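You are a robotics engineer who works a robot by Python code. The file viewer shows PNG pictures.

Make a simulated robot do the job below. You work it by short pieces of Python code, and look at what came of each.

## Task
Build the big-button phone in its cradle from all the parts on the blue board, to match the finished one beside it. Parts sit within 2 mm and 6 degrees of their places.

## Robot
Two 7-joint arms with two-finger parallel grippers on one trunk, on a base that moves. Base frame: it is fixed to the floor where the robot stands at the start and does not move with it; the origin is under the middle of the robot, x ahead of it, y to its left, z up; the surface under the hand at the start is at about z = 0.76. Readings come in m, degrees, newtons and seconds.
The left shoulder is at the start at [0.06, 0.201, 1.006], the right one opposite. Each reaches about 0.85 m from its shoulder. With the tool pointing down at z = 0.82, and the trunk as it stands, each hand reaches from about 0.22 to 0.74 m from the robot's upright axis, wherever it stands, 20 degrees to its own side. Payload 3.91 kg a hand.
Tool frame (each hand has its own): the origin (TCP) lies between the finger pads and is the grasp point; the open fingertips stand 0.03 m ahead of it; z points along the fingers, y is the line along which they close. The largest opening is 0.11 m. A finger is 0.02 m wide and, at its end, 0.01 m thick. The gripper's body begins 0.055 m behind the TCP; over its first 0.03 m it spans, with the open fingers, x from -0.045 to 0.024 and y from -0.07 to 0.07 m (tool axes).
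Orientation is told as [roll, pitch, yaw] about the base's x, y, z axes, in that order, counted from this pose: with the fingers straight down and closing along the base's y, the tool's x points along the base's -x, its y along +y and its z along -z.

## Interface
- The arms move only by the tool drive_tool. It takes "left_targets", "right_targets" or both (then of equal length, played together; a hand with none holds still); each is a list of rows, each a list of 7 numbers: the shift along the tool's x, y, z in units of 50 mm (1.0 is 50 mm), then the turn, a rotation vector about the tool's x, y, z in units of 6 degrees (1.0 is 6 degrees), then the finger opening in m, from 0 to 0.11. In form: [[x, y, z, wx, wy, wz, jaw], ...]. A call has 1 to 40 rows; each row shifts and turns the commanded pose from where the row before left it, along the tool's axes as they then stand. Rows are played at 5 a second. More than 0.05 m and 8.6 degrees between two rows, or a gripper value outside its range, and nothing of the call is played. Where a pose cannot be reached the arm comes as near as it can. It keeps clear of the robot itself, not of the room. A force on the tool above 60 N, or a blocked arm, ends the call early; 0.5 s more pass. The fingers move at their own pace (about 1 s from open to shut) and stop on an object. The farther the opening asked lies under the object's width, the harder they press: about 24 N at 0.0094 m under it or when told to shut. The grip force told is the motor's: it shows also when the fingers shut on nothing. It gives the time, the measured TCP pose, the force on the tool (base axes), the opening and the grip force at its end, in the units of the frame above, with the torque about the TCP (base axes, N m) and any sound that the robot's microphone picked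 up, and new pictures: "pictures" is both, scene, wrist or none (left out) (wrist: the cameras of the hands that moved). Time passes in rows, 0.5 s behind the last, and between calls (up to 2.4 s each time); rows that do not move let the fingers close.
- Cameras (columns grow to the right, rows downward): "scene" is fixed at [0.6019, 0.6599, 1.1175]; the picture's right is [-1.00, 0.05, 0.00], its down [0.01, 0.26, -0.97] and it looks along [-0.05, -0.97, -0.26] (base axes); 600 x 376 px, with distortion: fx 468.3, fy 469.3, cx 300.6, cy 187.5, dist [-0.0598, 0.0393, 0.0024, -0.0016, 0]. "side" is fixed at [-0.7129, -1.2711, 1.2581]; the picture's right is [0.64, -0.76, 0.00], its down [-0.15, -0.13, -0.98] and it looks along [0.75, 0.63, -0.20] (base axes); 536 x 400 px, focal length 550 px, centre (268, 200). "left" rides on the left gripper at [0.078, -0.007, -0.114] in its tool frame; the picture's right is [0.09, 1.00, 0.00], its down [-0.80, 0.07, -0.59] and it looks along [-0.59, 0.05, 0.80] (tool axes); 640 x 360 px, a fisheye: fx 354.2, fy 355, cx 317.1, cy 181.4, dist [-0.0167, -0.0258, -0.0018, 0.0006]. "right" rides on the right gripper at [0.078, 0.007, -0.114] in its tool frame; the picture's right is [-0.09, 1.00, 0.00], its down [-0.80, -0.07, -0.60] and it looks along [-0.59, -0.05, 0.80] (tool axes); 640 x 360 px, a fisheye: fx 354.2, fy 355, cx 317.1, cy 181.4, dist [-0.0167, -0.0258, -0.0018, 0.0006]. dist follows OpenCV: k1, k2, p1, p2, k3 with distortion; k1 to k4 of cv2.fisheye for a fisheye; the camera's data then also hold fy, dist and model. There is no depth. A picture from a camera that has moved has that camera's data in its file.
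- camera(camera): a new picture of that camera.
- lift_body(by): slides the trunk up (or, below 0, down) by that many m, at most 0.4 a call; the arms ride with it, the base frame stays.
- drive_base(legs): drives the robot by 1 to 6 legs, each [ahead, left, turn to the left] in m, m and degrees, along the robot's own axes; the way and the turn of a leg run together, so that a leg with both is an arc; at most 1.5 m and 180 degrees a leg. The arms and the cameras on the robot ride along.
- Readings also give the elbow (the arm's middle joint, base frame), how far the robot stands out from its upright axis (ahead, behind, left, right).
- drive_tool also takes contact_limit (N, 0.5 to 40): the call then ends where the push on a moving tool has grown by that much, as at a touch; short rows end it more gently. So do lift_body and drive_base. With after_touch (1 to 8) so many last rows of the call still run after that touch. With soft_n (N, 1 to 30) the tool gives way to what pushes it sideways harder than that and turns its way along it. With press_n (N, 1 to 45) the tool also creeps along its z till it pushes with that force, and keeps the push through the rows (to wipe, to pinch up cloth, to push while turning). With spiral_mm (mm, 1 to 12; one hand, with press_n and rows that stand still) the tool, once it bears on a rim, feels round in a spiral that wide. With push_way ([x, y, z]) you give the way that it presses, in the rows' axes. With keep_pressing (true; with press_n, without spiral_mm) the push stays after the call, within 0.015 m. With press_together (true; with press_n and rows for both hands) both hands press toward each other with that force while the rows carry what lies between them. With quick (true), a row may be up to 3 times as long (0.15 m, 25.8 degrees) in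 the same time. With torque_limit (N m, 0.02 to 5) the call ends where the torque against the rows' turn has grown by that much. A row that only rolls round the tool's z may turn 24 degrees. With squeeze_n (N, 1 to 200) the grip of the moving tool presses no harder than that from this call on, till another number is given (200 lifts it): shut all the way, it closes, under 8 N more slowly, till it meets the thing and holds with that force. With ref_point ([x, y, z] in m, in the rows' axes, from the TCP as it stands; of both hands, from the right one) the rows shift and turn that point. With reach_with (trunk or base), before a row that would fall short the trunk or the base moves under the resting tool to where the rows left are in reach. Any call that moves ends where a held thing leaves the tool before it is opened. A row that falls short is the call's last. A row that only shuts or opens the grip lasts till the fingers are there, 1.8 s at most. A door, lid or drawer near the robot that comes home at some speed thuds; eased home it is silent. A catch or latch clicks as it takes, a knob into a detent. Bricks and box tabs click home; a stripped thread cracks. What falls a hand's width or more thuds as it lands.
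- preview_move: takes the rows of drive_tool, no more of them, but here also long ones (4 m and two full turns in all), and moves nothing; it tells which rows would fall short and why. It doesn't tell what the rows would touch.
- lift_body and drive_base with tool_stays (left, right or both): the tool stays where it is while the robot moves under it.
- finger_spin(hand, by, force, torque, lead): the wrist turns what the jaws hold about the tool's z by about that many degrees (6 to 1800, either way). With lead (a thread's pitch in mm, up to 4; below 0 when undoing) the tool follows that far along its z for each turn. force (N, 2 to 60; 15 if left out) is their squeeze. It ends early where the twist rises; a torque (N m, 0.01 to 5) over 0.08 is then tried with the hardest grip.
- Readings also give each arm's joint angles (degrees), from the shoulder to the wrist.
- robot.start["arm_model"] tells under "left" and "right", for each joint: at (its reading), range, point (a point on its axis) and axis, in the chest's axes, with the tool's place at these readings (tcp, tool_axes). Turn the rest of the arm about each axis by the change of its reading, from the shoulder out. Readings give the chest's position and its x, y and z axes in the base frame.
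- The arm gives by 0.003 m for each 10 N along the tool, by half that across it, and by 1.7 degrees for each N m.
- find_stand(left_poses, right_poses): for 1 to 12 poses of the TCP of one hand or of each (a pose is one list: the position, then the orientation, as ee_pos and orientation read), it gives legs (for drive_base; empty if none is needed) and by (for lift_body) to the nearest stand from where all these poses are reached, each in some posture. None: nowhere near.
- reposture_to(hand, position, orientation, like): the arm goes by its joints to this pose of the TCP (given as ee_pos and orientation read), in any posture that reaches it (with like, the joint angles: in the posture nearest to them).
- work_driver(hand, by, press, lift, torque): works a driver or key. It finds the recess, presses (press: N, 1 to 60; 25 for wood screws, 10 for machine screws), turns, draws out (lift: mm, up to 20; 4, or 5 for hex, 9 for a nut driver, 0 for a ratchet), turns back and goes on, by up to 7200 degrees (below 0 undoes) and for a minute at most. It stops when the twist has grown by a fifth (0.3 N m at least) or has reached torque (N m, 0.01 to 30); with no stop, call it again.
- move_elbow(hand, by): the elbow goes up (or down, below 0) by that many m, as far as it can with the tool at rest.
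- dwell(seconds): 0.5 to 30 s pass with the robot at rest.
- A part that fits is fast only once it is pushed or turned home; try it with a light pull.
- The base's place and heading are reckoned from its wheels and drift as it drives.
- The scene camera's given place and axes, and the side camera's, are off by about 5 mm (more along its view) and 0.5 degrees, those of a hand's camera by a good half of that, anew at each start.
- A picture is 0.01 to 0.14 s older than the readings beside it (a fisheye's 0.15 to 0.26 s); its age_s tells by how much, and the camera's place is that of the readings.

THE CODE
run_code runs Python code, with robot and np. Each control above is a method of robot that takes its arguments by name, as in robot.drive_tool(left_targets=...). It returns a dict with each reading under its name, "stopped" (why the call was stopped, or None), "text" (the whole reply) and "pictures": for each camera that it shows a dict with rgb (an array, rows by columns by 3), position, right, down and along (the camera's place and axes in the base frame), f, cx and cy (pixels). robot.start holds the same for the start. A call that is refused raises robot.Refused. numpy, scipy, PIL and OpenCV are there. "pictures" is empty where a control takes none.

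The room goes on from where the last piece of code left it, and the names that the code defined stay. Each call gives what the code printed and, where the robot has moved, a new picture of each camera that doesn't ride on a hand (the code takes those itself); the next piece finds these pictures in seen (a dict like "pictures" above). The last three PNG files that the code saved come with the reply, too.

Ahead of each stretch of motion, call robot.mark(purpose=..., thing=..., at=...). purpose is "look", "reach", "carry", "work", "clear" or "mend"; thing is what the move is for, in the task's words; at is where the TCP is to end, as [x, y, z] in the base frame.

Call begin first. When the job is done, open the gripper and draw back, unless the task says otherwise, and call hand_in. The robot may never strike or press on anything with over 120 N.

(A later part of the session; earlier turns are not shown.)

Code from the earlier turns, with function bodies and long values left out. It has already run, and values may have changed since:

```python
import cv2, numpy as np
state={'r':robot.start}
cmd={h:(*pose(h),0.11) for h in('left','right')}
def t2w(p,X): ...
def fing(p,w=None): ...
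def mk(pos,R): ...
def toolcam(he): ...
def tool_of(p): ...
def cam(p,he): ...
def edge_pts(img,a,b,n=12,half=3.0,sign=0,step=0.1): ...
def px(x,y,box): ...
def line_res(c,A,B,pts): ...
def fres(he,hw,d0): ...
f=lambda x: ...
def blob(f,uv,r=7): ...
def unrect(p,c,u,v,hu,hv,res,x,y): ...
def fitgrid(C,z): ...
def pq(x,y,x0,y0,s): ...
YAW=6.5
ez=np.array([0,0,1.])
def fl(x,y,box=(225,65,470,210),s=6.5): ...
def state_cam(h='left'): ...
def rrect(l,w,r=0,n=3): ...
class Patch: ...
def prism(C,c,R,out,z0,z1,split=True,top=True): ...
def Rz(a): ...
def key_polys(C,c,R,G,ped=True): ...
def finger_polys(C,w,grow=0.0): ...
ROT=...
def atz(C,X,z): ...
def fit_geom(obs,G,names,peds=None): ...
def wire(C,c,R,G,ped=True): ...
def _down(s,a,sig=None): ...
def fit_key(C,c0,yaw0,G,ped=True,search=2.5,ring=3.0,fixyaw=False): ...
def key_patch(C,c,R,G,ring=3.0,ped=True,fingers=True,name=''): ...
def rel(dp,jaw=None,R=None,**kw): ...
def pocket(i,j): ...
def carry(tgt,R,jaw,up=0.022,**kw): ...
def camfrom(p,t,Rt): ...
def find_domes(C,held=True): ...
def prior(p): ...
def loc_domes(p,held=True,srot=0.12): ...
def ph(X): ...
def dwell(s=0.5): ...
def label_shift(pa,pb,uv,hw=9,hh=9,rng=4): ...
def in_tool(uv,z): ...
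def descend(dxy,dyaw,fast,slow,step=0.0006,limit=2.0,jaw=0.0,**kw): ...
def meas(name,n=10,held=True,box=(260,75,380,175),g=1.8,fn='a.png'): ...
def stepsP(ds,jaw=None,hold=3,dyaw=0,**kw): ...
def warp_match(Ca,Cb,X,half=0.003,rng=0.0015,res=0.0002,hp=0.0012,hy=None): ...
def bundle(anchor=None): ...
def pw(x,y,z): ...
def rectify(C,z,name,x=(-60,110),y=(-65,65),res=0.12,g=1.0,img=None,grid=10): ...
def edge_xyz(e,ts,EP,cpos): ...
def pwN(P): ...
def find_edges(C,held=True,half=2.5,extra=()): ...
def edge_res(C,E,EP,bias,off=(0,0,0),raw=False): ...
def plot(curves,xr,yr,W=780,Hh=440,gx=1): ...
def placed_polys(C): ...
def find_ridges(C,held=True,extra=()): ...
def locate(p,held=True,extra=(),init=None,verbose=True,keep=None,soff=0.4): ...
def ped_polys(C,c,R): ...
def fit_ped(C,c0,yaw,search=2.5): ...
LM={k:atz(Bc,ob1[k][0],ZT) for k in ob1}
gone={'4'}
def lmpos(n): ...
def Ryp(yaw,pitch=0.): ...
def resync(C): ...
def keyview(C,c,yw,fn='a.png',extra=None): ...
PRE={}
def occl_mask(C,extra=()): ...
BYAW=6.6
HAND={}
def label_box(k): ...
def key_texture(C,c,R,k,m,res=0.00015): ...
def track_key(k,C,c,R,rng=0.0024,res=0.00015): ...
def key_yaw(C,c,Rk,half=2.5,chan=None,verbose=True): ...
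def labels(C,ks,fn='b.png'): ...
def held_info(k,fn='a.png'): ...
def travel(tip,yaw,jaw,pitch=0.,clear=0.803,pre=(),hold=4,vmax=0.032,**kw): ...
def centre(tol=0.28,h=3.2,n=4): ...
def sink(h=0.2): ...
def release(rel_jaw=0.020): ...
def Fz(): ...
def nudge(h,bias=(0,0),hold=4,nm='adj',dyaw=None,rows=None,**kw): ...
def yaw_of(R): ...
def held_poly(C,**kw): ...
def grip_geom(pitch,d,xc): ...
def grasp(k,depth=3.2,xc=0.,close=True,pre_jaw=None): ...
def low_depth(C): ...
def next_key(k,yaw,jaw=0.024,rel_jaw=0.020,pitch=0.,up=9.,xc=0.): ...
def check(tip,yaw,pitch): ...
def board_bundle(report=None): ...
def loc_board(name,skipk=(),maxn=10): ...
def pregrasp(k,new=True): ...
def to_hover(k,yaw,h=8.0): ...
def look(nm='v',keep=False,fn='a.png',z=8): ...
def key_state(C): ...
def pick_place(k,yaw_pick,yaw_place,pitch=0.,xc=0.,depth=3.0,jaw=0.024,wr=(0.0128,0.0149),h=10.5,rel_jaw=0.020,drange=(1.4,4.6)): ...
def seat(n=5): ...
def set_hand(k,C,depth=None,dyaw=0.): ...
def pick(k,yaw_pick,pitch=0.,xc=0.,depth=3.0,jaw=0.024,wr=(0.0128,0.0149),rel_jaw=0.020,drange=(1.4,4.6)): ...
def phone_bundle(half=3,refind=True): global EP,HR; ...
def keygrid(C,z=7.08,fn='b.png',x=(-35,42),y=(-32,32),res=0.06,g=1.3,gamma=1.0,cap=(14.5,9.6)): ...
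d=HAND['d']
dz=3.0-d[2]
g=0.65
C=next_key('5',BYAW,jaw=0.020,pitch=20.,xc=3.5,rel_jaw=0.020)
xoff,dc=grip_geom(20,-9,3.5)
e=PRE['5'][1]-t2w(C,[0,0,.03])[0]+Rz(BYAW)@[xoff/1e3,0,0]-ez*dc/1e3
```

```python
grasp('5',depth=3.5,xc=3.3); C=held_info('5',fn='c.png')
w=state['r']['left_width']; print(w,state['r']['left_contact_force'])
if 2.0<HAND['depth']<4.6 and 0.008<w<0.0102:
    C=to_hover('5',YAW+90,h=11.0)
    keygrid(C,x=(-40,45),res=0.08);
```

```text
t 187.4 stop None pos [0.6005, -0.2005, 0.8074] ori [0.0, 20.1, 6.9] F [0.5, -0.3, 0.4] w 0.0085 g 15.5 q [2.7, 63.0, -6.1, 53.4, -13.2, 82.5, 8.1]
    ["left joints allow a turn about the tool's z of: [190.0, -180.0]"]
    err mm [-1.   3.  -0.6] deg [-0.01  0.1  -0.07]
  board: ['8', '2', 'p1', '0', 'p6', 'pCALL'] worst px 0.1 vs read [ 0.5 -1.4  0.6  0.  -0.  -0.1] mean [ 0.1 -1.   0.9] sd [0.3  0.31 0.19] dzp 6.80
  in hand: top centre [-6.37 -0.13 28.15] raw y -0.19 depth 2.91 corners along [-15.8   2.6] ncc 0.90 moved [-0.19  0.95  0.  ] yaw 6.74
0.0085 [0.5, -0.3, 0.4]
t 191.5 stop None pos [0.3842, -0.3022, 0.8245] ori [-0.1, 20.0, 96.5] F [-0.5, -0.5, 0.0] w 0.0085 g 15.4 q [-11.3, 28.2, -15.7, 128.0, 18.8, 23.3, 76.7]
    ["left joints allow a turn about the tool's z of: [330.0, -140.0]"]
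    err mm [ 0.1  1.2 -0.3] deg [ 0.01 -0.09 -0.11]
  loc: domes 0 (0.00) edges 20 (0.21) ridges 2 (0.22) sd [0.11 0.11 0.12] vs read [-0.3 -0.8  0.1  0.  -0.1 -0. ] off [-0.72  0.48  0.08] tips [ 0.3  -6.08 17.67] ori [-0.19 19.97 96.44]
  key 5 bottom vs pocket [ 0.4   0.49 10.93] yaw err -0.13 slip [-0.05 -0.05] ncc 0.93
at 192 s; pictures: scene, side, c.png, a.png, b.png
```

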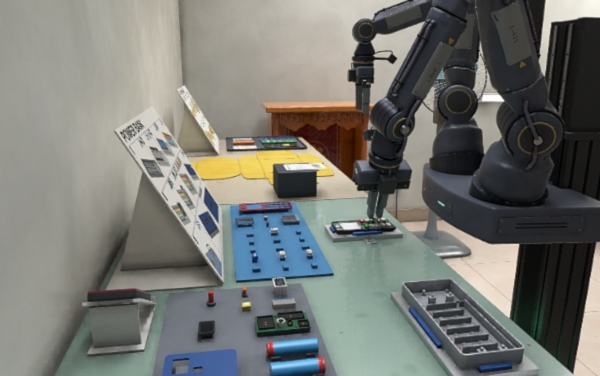

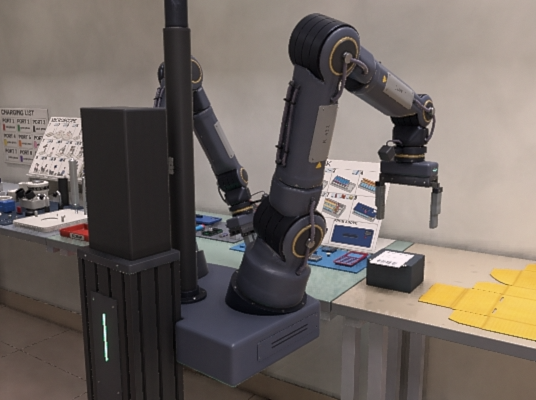

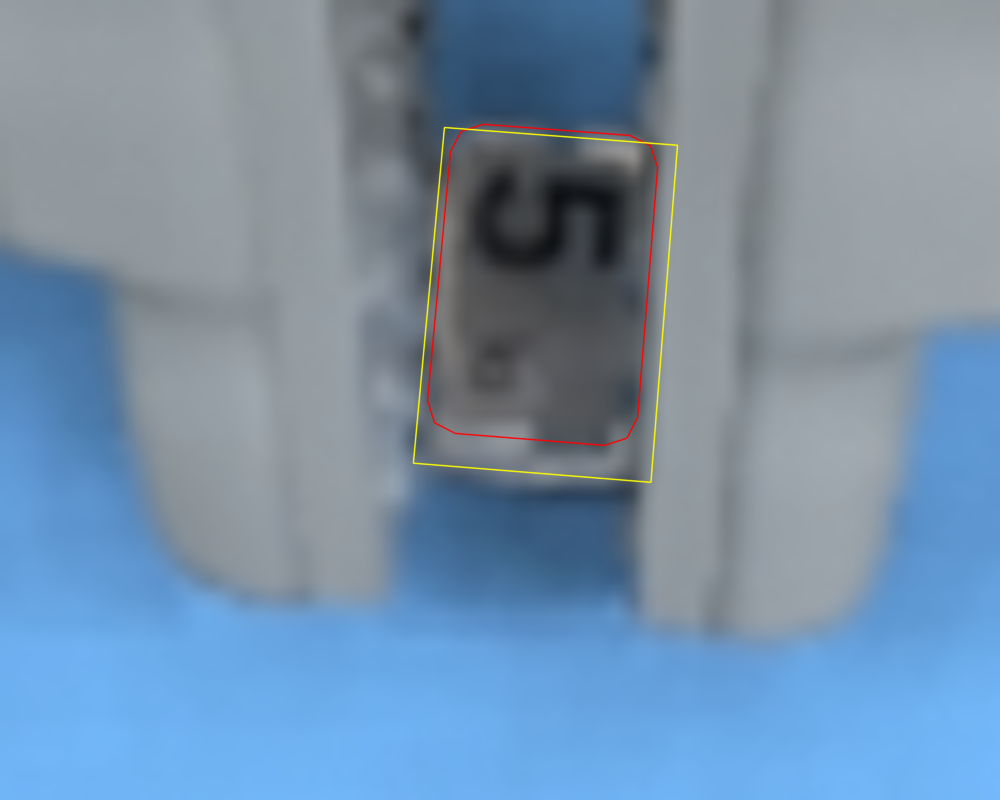

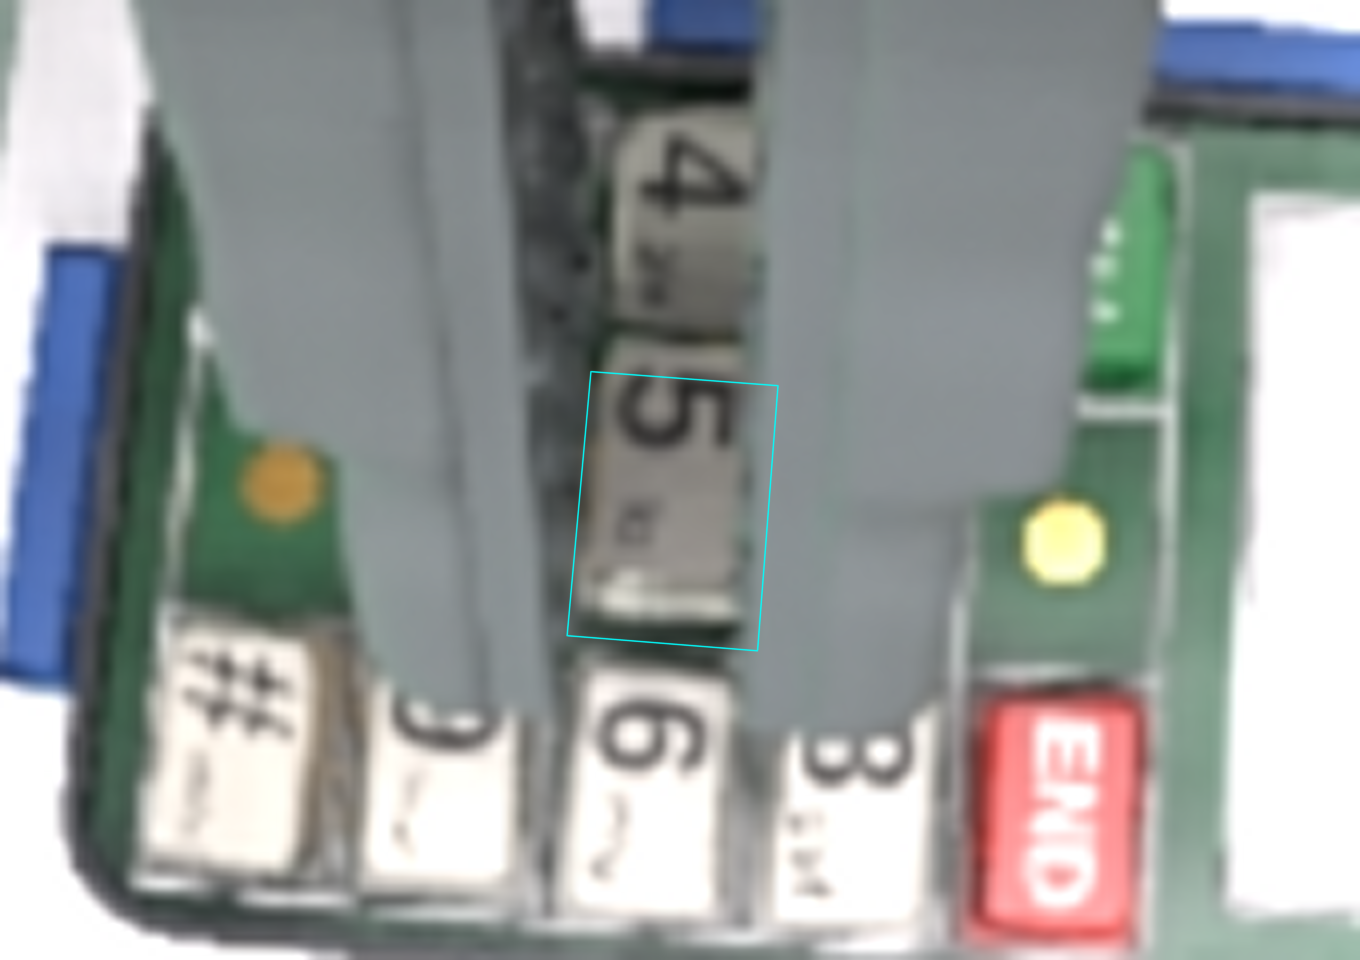

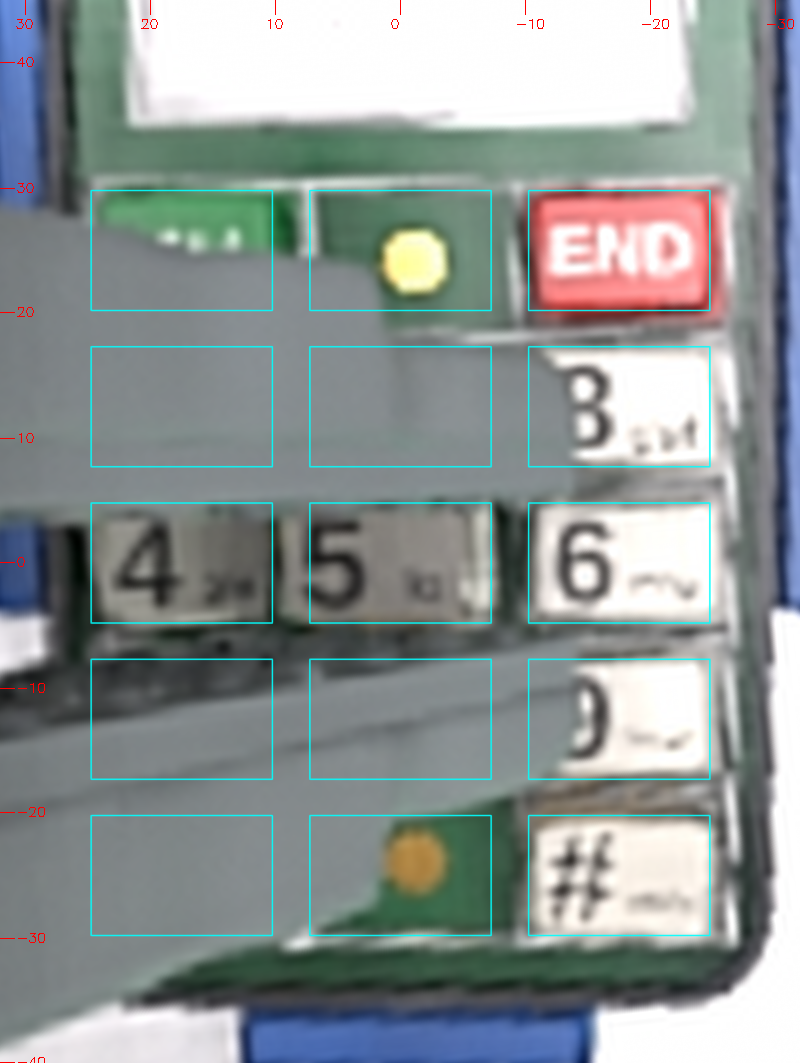

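```python
ok=seat(n=2)
keygrid(HAND['last'],x=(-40,45),res=0.08);
```

```text
t 192.8 F [-0.16  0.04  0.05] w 0.0085  []
  loc: domes 0 (0.00) edges 19 (0.18) ridges 2 (0.35) sd [0.13 0.1  0.15] vs read [-0.8 -1.3  0.8  0.1 -0.3 -0.1] off [-0.59  0.52  0.04] tips [-0.18 -6.61  8.65] ori [-0.46 19.93 96.27]
  key 5 bottom vs pocket [-0.04 -0.04  1.92] yaw err -0.22 slip [-0.04 -0.07] ncc 0.92
  asked [-0.24 -0.3  -8.23] err [-0.2  -0.24 -0.78]
t 194.0 F [ 0.54 -0.15  2.4 ] w 0.0085  []
  loc: domes 0 (0.00) edges 19 (0.16) ridges 2 (0.22) sd [0.11 0.09 0.14] vs read [-0.3 -0.3  1.3  0.  -0.2 -0.1] off [-0.55  0.55  0.05] tips [-0.68 -6.08  7.54] ori [-0.35 19.93 96.31]
  key 5 bottom vs pocket [-0.54  0.49  0.8 ] yaw err -0.21 slip [-0.03 -0.06] ncc 0.93
  asked [ 0.04  0.04 -2.02] err [-0.54  0.49  0.9 ]
t 195.1 F [-1.18  2.14  1.83] w 0.0084  []
  loc: domes 0 (0.00) edges 18 (0.25) ridges 2 (0.13) sd [0.09 0.09 0.13] vs read [-0.  -0.9  0.1 -0.1 -0.  -0.1] off [-0.26  0.55  0.02] tips [-0.37 -6.58  6.65] ori [-0.05 19.87 96.38]
  key 5 bottom vs pocket [-0.26  0.01 -0.08] yaw err -0.24 slip [-0.04 -0.05] ncc 0.93
  asked [ 0.65 -0.6  -0.27] err [-0.37  0.11 -0.62]
IN
at 195 s; pictures: scene, side, a.png, b.png
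```

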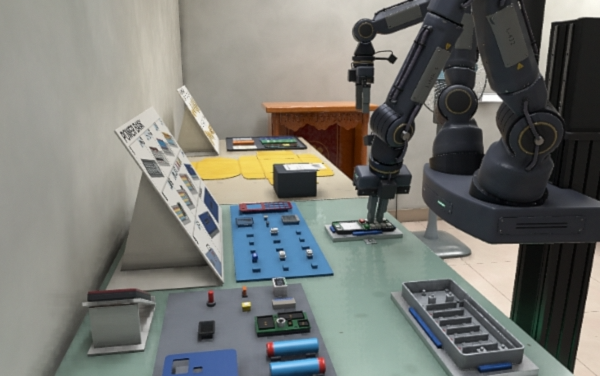

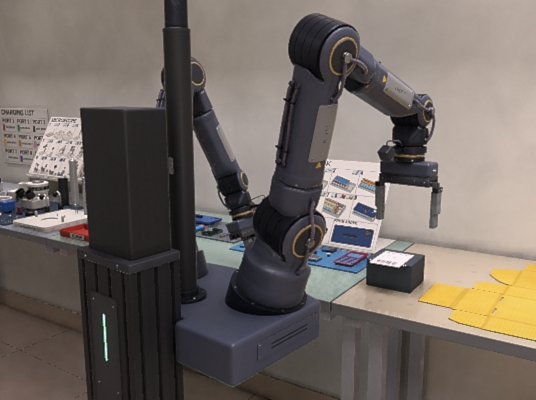

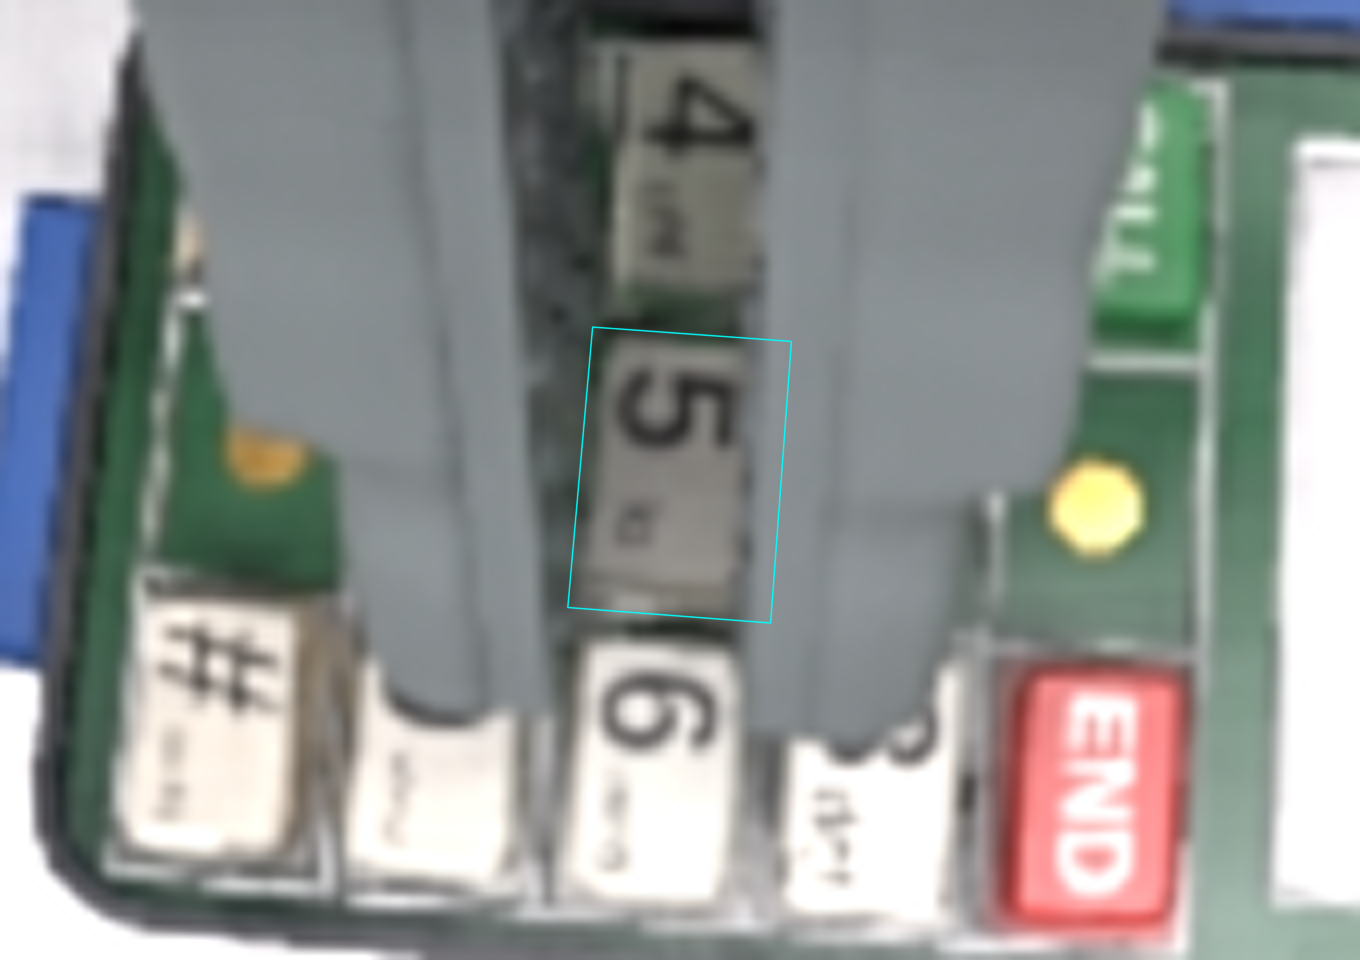

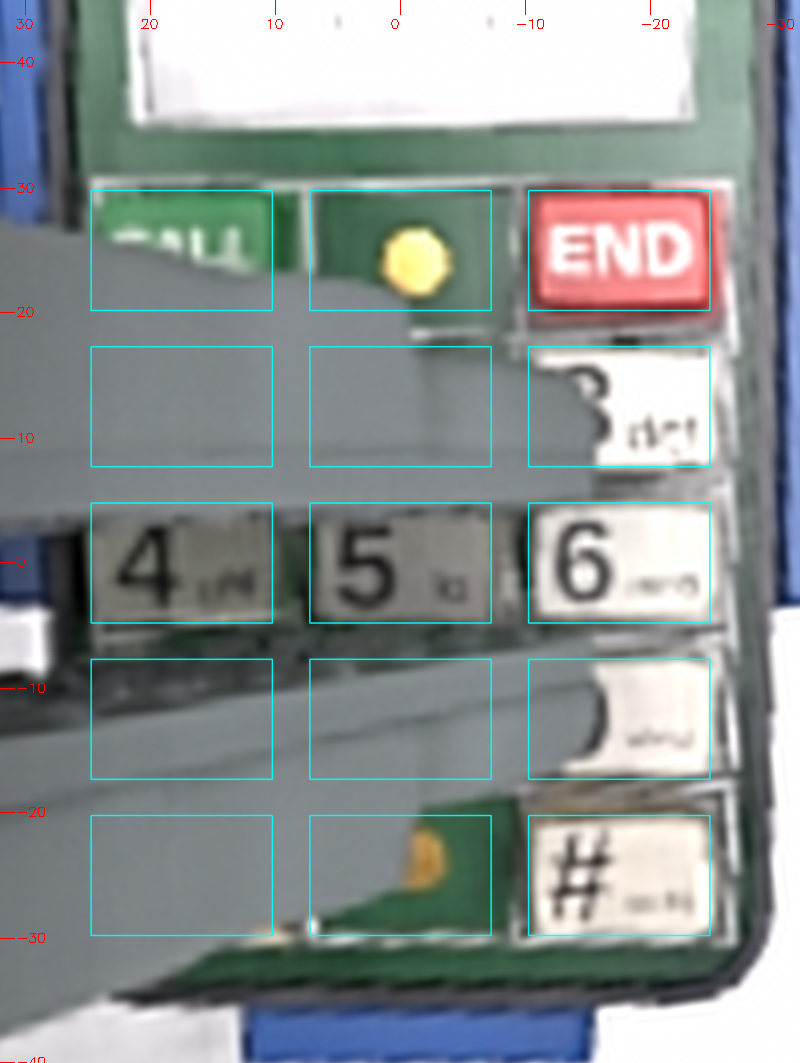

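```python
if pick('0',BYAW,pitch=20.,xc=3.3,depth=3.5,jaw=0.020,wr=(0.008,0.0102),rel_jaw=0.020,drange=(2.0,4.6)):
    C=to_hover('0',YAW+90,h=11.0)
    keygrid(C,x=(-40,45),res=0.08,fn='c.png');
```

```text
t 200.5 stop None pos [0.6081, -0.2917, 0.8211] ori [-0.2, 19.7, 6.3] F [-0.4, -0.4, -0.5] w 0.0198 g 0.0 q [-4.6, 65.8, -3.0, 51.0, -12.7, 84.5, 16.5]
    ["left joints allow a turn about the tool's z of: [200.0, -170.0]"]
    err mm [-1.9 -2.5  1.2] deg [-0.15 -0.32 -0.23]
  board: ['0', 'p4', 'p5', 'p3', '8', '2', 'p1', 'p6', 'p#'] worst px 0.6 vs read [-0.1 -0.8  0.6 -0.  -0.  -0.1] mean [ 0.1 -1.   0.9] sd [0.32 0.3  0.29] dzp 6.79
  key 0 rel tips (phone axes) [  7.52   2.28 -14.25] yaws [-82.6 -82.  -83.1 -80.8 -82.5 -83.6 -82.2] tool [-0.28 19.73  6.16] fit 12.4
t 202.4 stop None pos [0.6118, -0.2902, 0.8055] ori [-0.1, 20.0, 6.8] F [1.6, 0.3, 2.8] w 0.0092 g 10.2 q [-3.9, 67.8, -3.2, 49.6, -12.6, 83.7, 16.5]
    ["left joints allow a turn about the tool's z of: [200.0, -170.0]"]
    err mm [ 1.6 -0.4 -2.5] deg [-0.09 -0.01 -0.11]
  board: ['p*', 'p4', 'p5', 'p3', '8', '2', 'p1', 'p6', 'p#'] worst px 0.2 vs read [ 0.2 -0.   1.3  0.   0.  -0. ] mean [ 0.1 -0.9  0.9] sd [0.32 0.31 0.3 ] dzp 6.74
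  in hand: top centre [-3.6   0.06 27.05] raw y 0.44 depth 4.90 corners along [-13.6   4.8] ncc 0.95 moved [ 0.23 -0.21  0.  ] yaw 6.84
STOP after grasp
at 202 s; pictures: scene, side, a.png, pre.png, b.png
```

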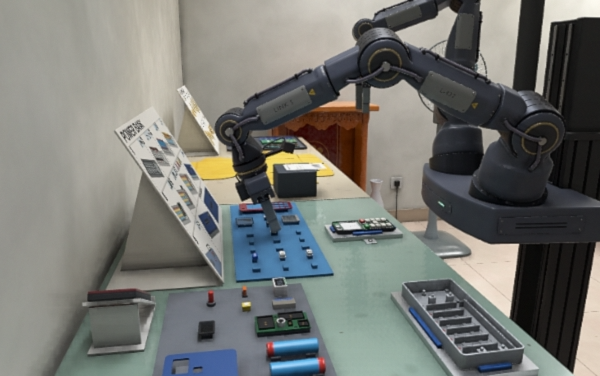

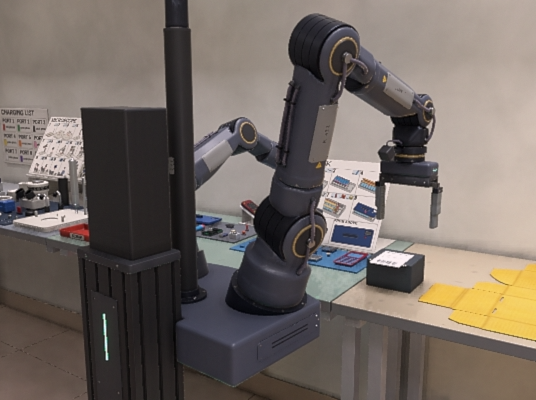

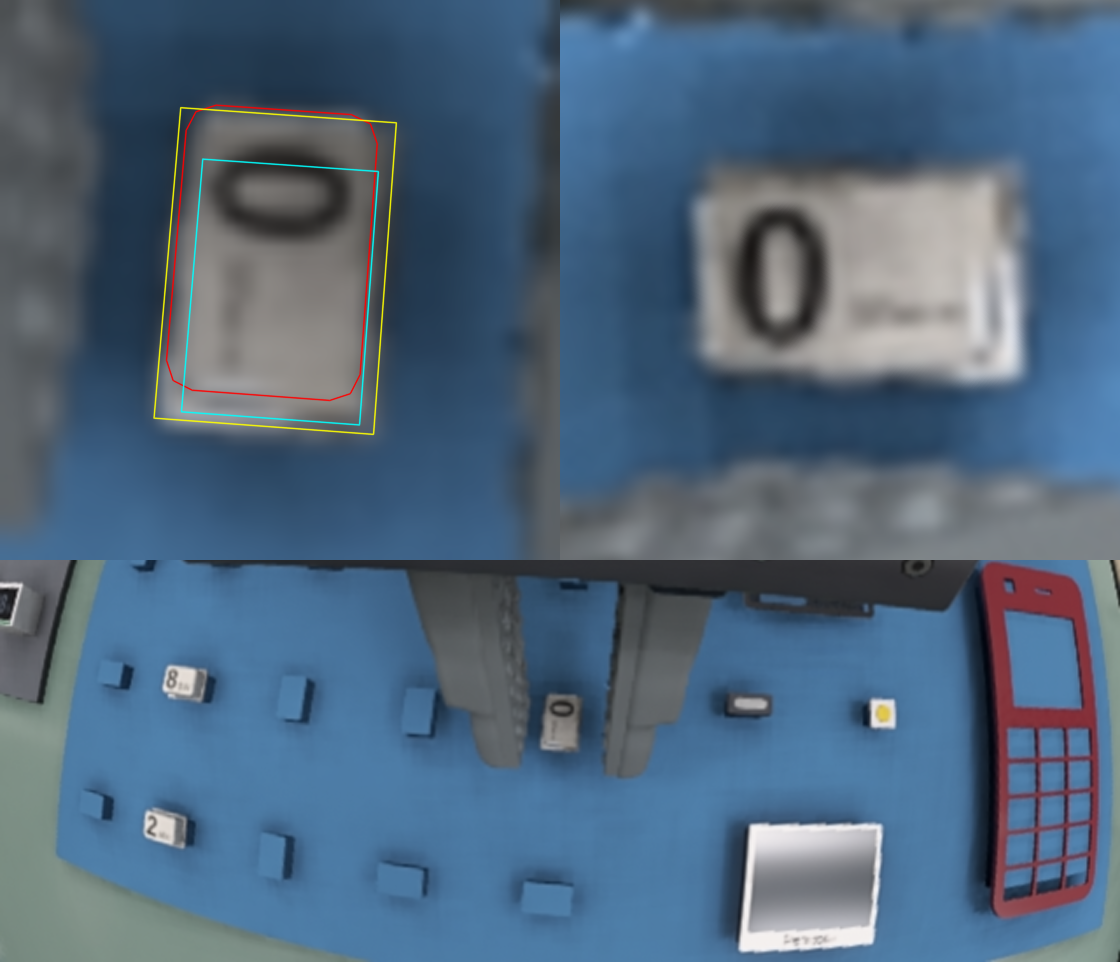

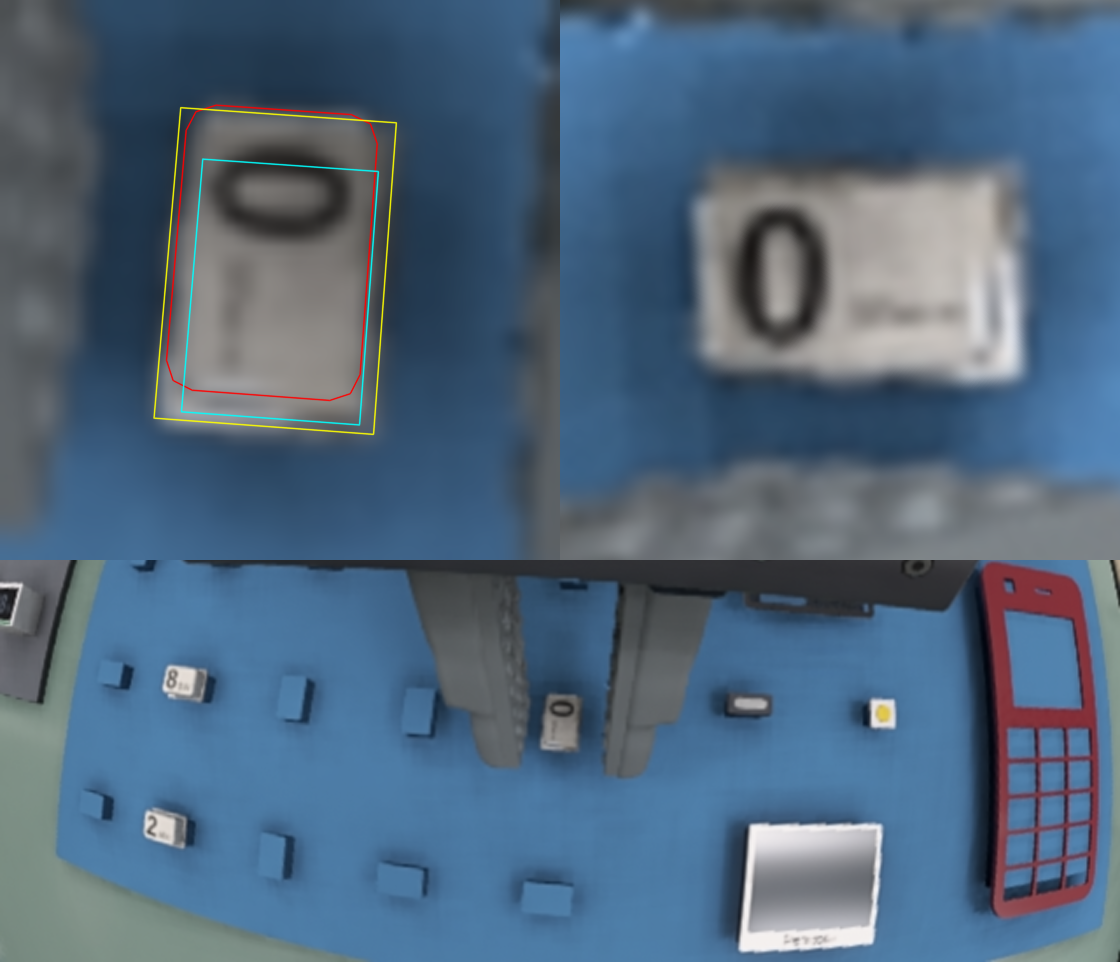

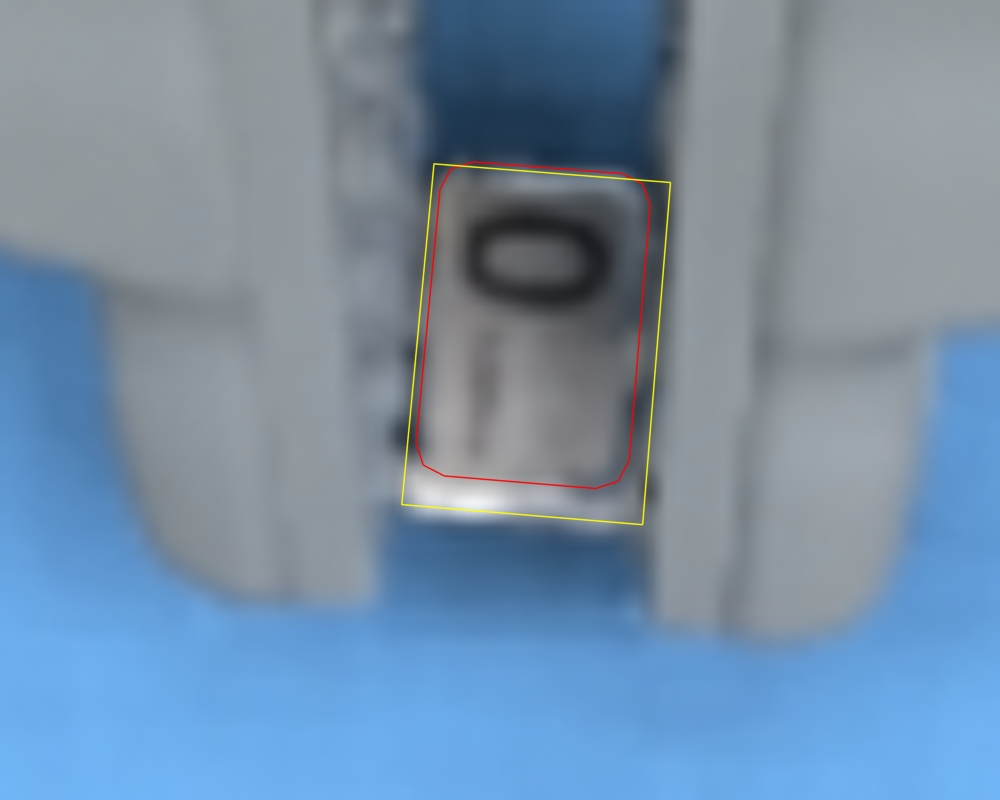

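```python
robot.mark(purpose='mend',thing='key 0',at=list(cmd['left'][0]+ez*0.0015))
resync(HAND['C'])
stepsP([(0,0,0.3,0.014),(-0.5,0,1.3,0.014),(0,0,0,0.014),(0,0,0,0.014),(0,0,0,0.0)],hold=0)
gone.discard('0'); C=held_info('0',fn='c.png')
w=state['r']['left_width']; print(w,state['r']['left_contact_force'])
if 2.0<HAND['depth']<4.1 and 0.008<w<0.0102:
    C=to_hover('0',YAW+90,h=11.0)
    keygrid(C,x=(-40,45),res=0.08);
```

```text
t 204.4 stop None pos [0.6105, -0.288, 0.8064] ori [0.0, 20.1, 6.9] F [-0.1, -0.2, 0.7] w 0.0091 g 7.2 q [-3.9, 67.7, -3.3, 49.9, -12.6, 83.8, 16.5]
    ["left joints allow a turn about the tool's z of: [200.0, -170.0]"]
    err mm [-1.   2.4 -1.8] deg [-0.01  0.1  -0.04]
  board: ['p*', 'p4', 'p5', 'p3', '8', '2', 'p1', 'p6', 'p#'] worst px 0.3 vs read [-1.   0.3  2.5  0.1  0.1  0. ] mean [ 0.1 -0.9  1. ] sd [0.32 0.31 0.32] dzp 6.75
  in hand: top centre [-4.84  0.04 27.96] raw y 0.38 depth 3.61 corners along [-14.5   4. ] ncc 0.95 moved [-0.12  0.52  0.  ] yaw 6.86
0.0091 [-0.1, -0.2, 0.7]
t 208.5 stop None pos [0.3615, -0.3011, 0.8211] ori [0.2, 20.3, 96.5] F [0.3, -0.3, 0.0] w 0.0091 g 6.6 q [-9.2, 26.5, -13.8, 132.6, 18.5, 20.4, 76.0]
    ["left joints allow a turn about the tool's z of: [330.0, -140.0]"]
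    err mm [ 2.2  3.8 -3. ] deg [-0.32  0.15 -0.33]
  loc: domes 1 (0.30) edges 20 (0.25) ridges 1 (0.13) sd [0.09 0.11 0.15] vs read [-0.3 -1.4  0.4  0.1  0.  -0.1] off [-0.24  0.47  0.11] tips [-23.55  -3.45  15.16] ori [ 0.19 20.18 96.4 ]
  key 0 bottom vs pocket [1.9  1.76 9.1 ] yaw err -0.43 slip [ 0.51 -0.03] ncc 0.95
at 209 s; pictures: scene, side, c.png, a.png, b.png
```

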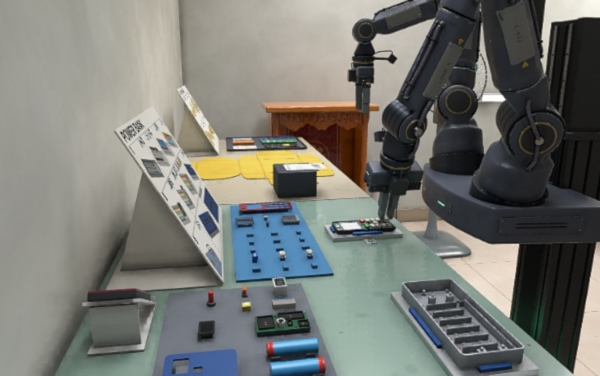

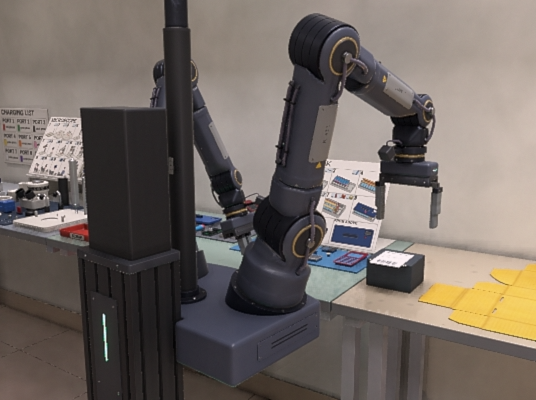

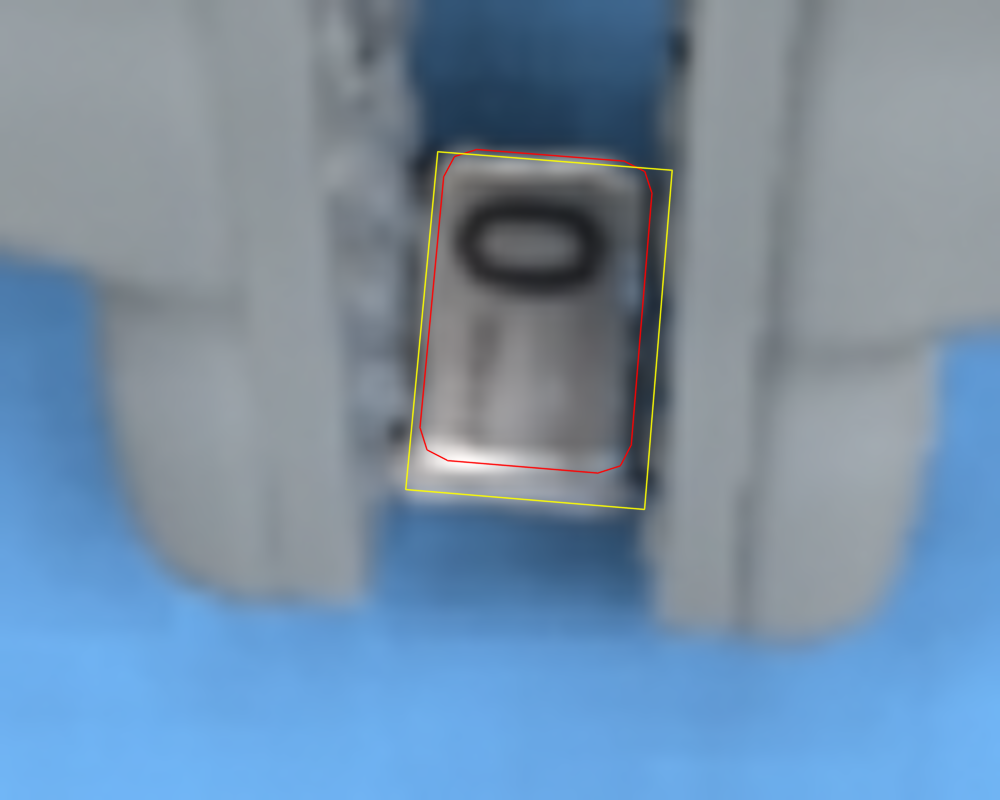

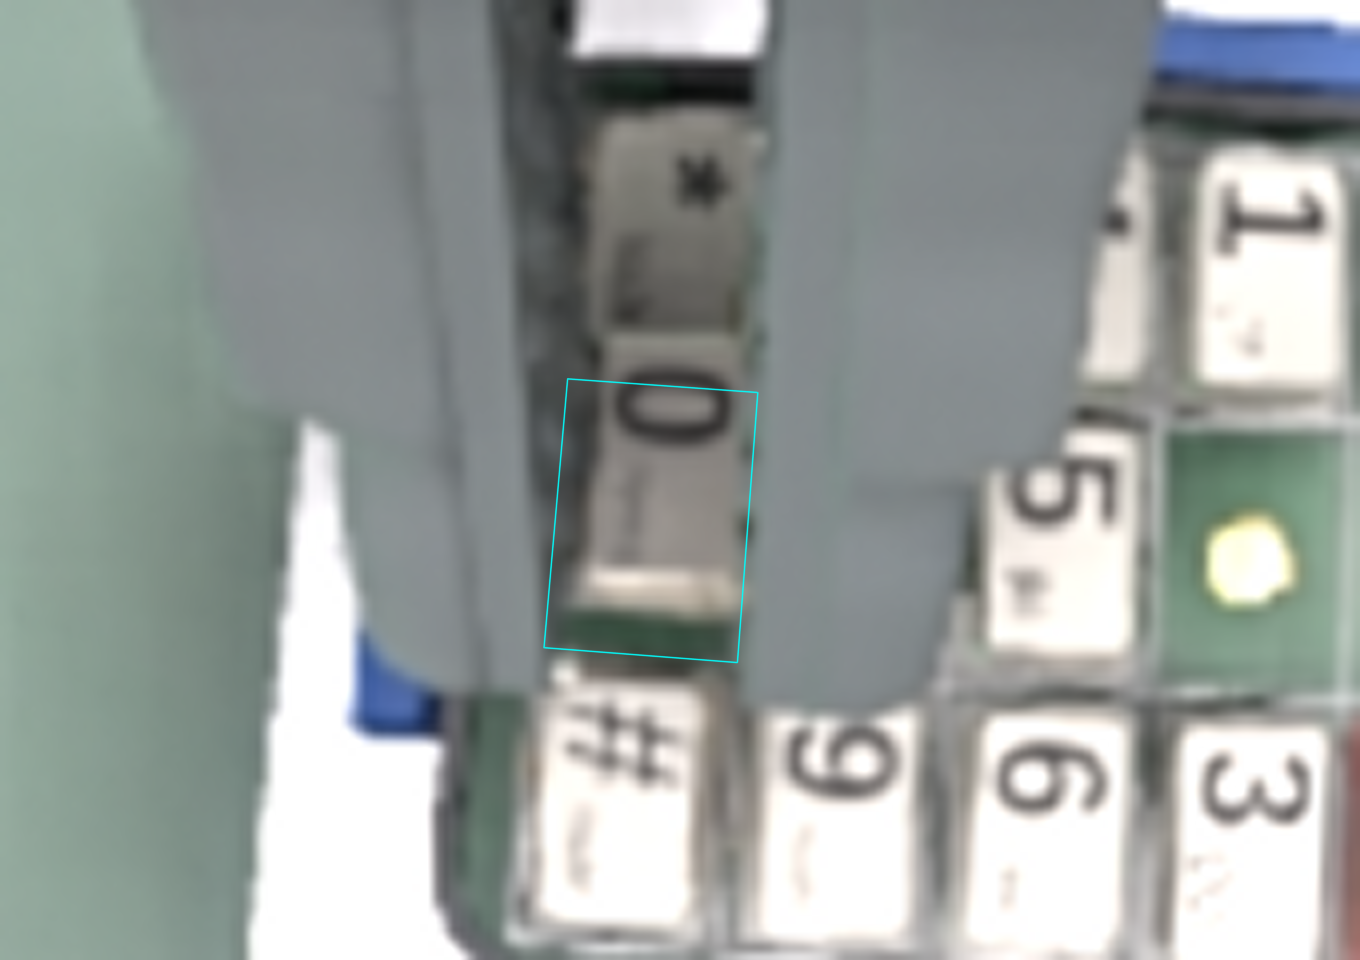

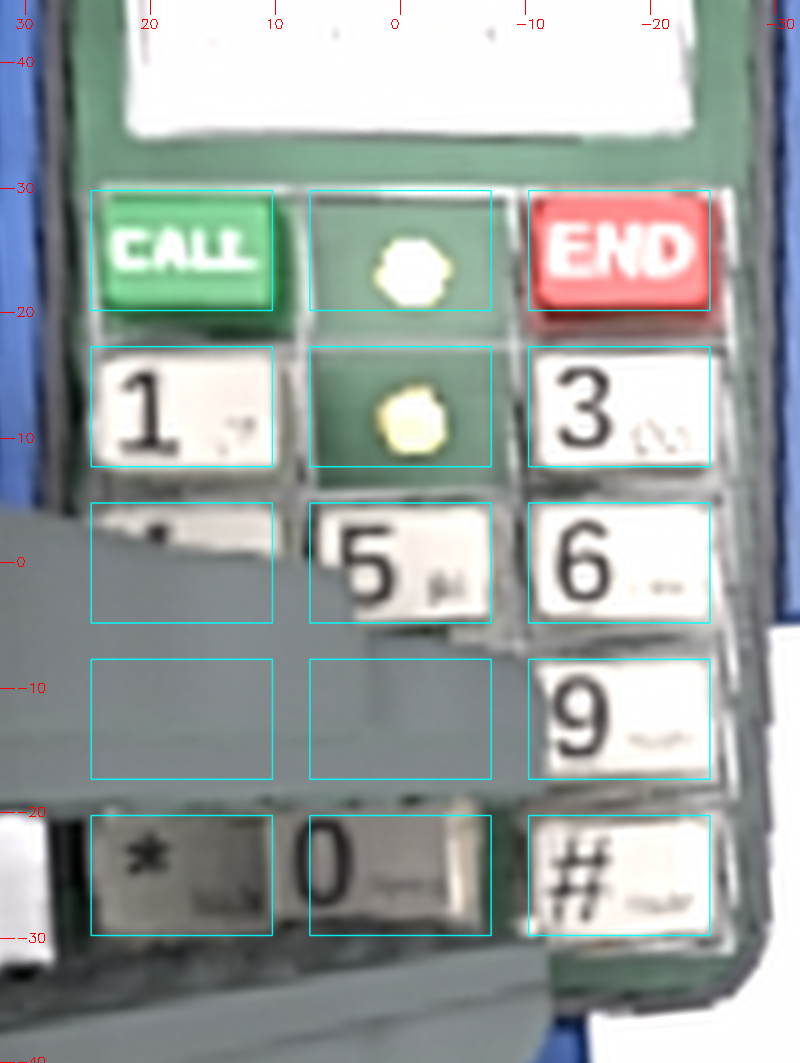

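```python
Cp,cp,yw=PRE['0']; PRE['0']=(Cp,cp+Rz(6.8)@np.array([0,0.00045,0]),yw); HAND['c'][1]=-0.00002
HAND['d'],HAND['ye']=key_state(HAND['last'])
ok=seat(n=2)
keygrid(HAND['last'],x=(-40,45),res=0.08);
```

```text
key 0 bottom vs pocket [1.48 1.76 9.1 ] yaw err -0.43 slip [ 0.02 -0.03] ncc 0.96
t 209.8 F [-0.44 -0.21 -0.24] w 0.0091  []
  loc: domes 1 (0.43) edges 19 (0.21) ridges 1 (0.06) sd [0.09 0.09 0.17] vs read [-0.6 -0.3  0.6  0.1 -0.  -0.1] off [-0.2   0.52  0.09] tips [-25.22  -5.32   8.54] ori [ 0.17 20.22 96.33]
  key 0 bottom vs pocket [-0.19 -0.14  2.48] yaw err -0.49 slip [ 0.01 -0.04] ncc 0.96
  asked [-0.89 -1.06 -6.4 ] err [-0.78 -0.84 -0.22]
t 210.9 F [ 0.07  0.25 -0.01] w 0.0091  []
  loc: domes 1 (0.66) edges 19 (0.19) ridges 2 (0.23) sd [0.08 0.1  0.17] vs read [-0.7 -1.1  0.3  0.1 -0.   0.1] off [-0.33  0.24  0.27] tips [-25.21  -4.88   6.03] ori [ 0.16 20.21 96.54]
  key 0 bottom vs pocket [-0.2   0.31 -0.03] yaw err -0.27 slip [ 0.01 -0.05] ncc 0.96
  asked [ 0.19  0.14 -2.58] err [-0.2   0.31  0.07]
IN
at 211 s; pictures: scene, side, a.png, b.png
```

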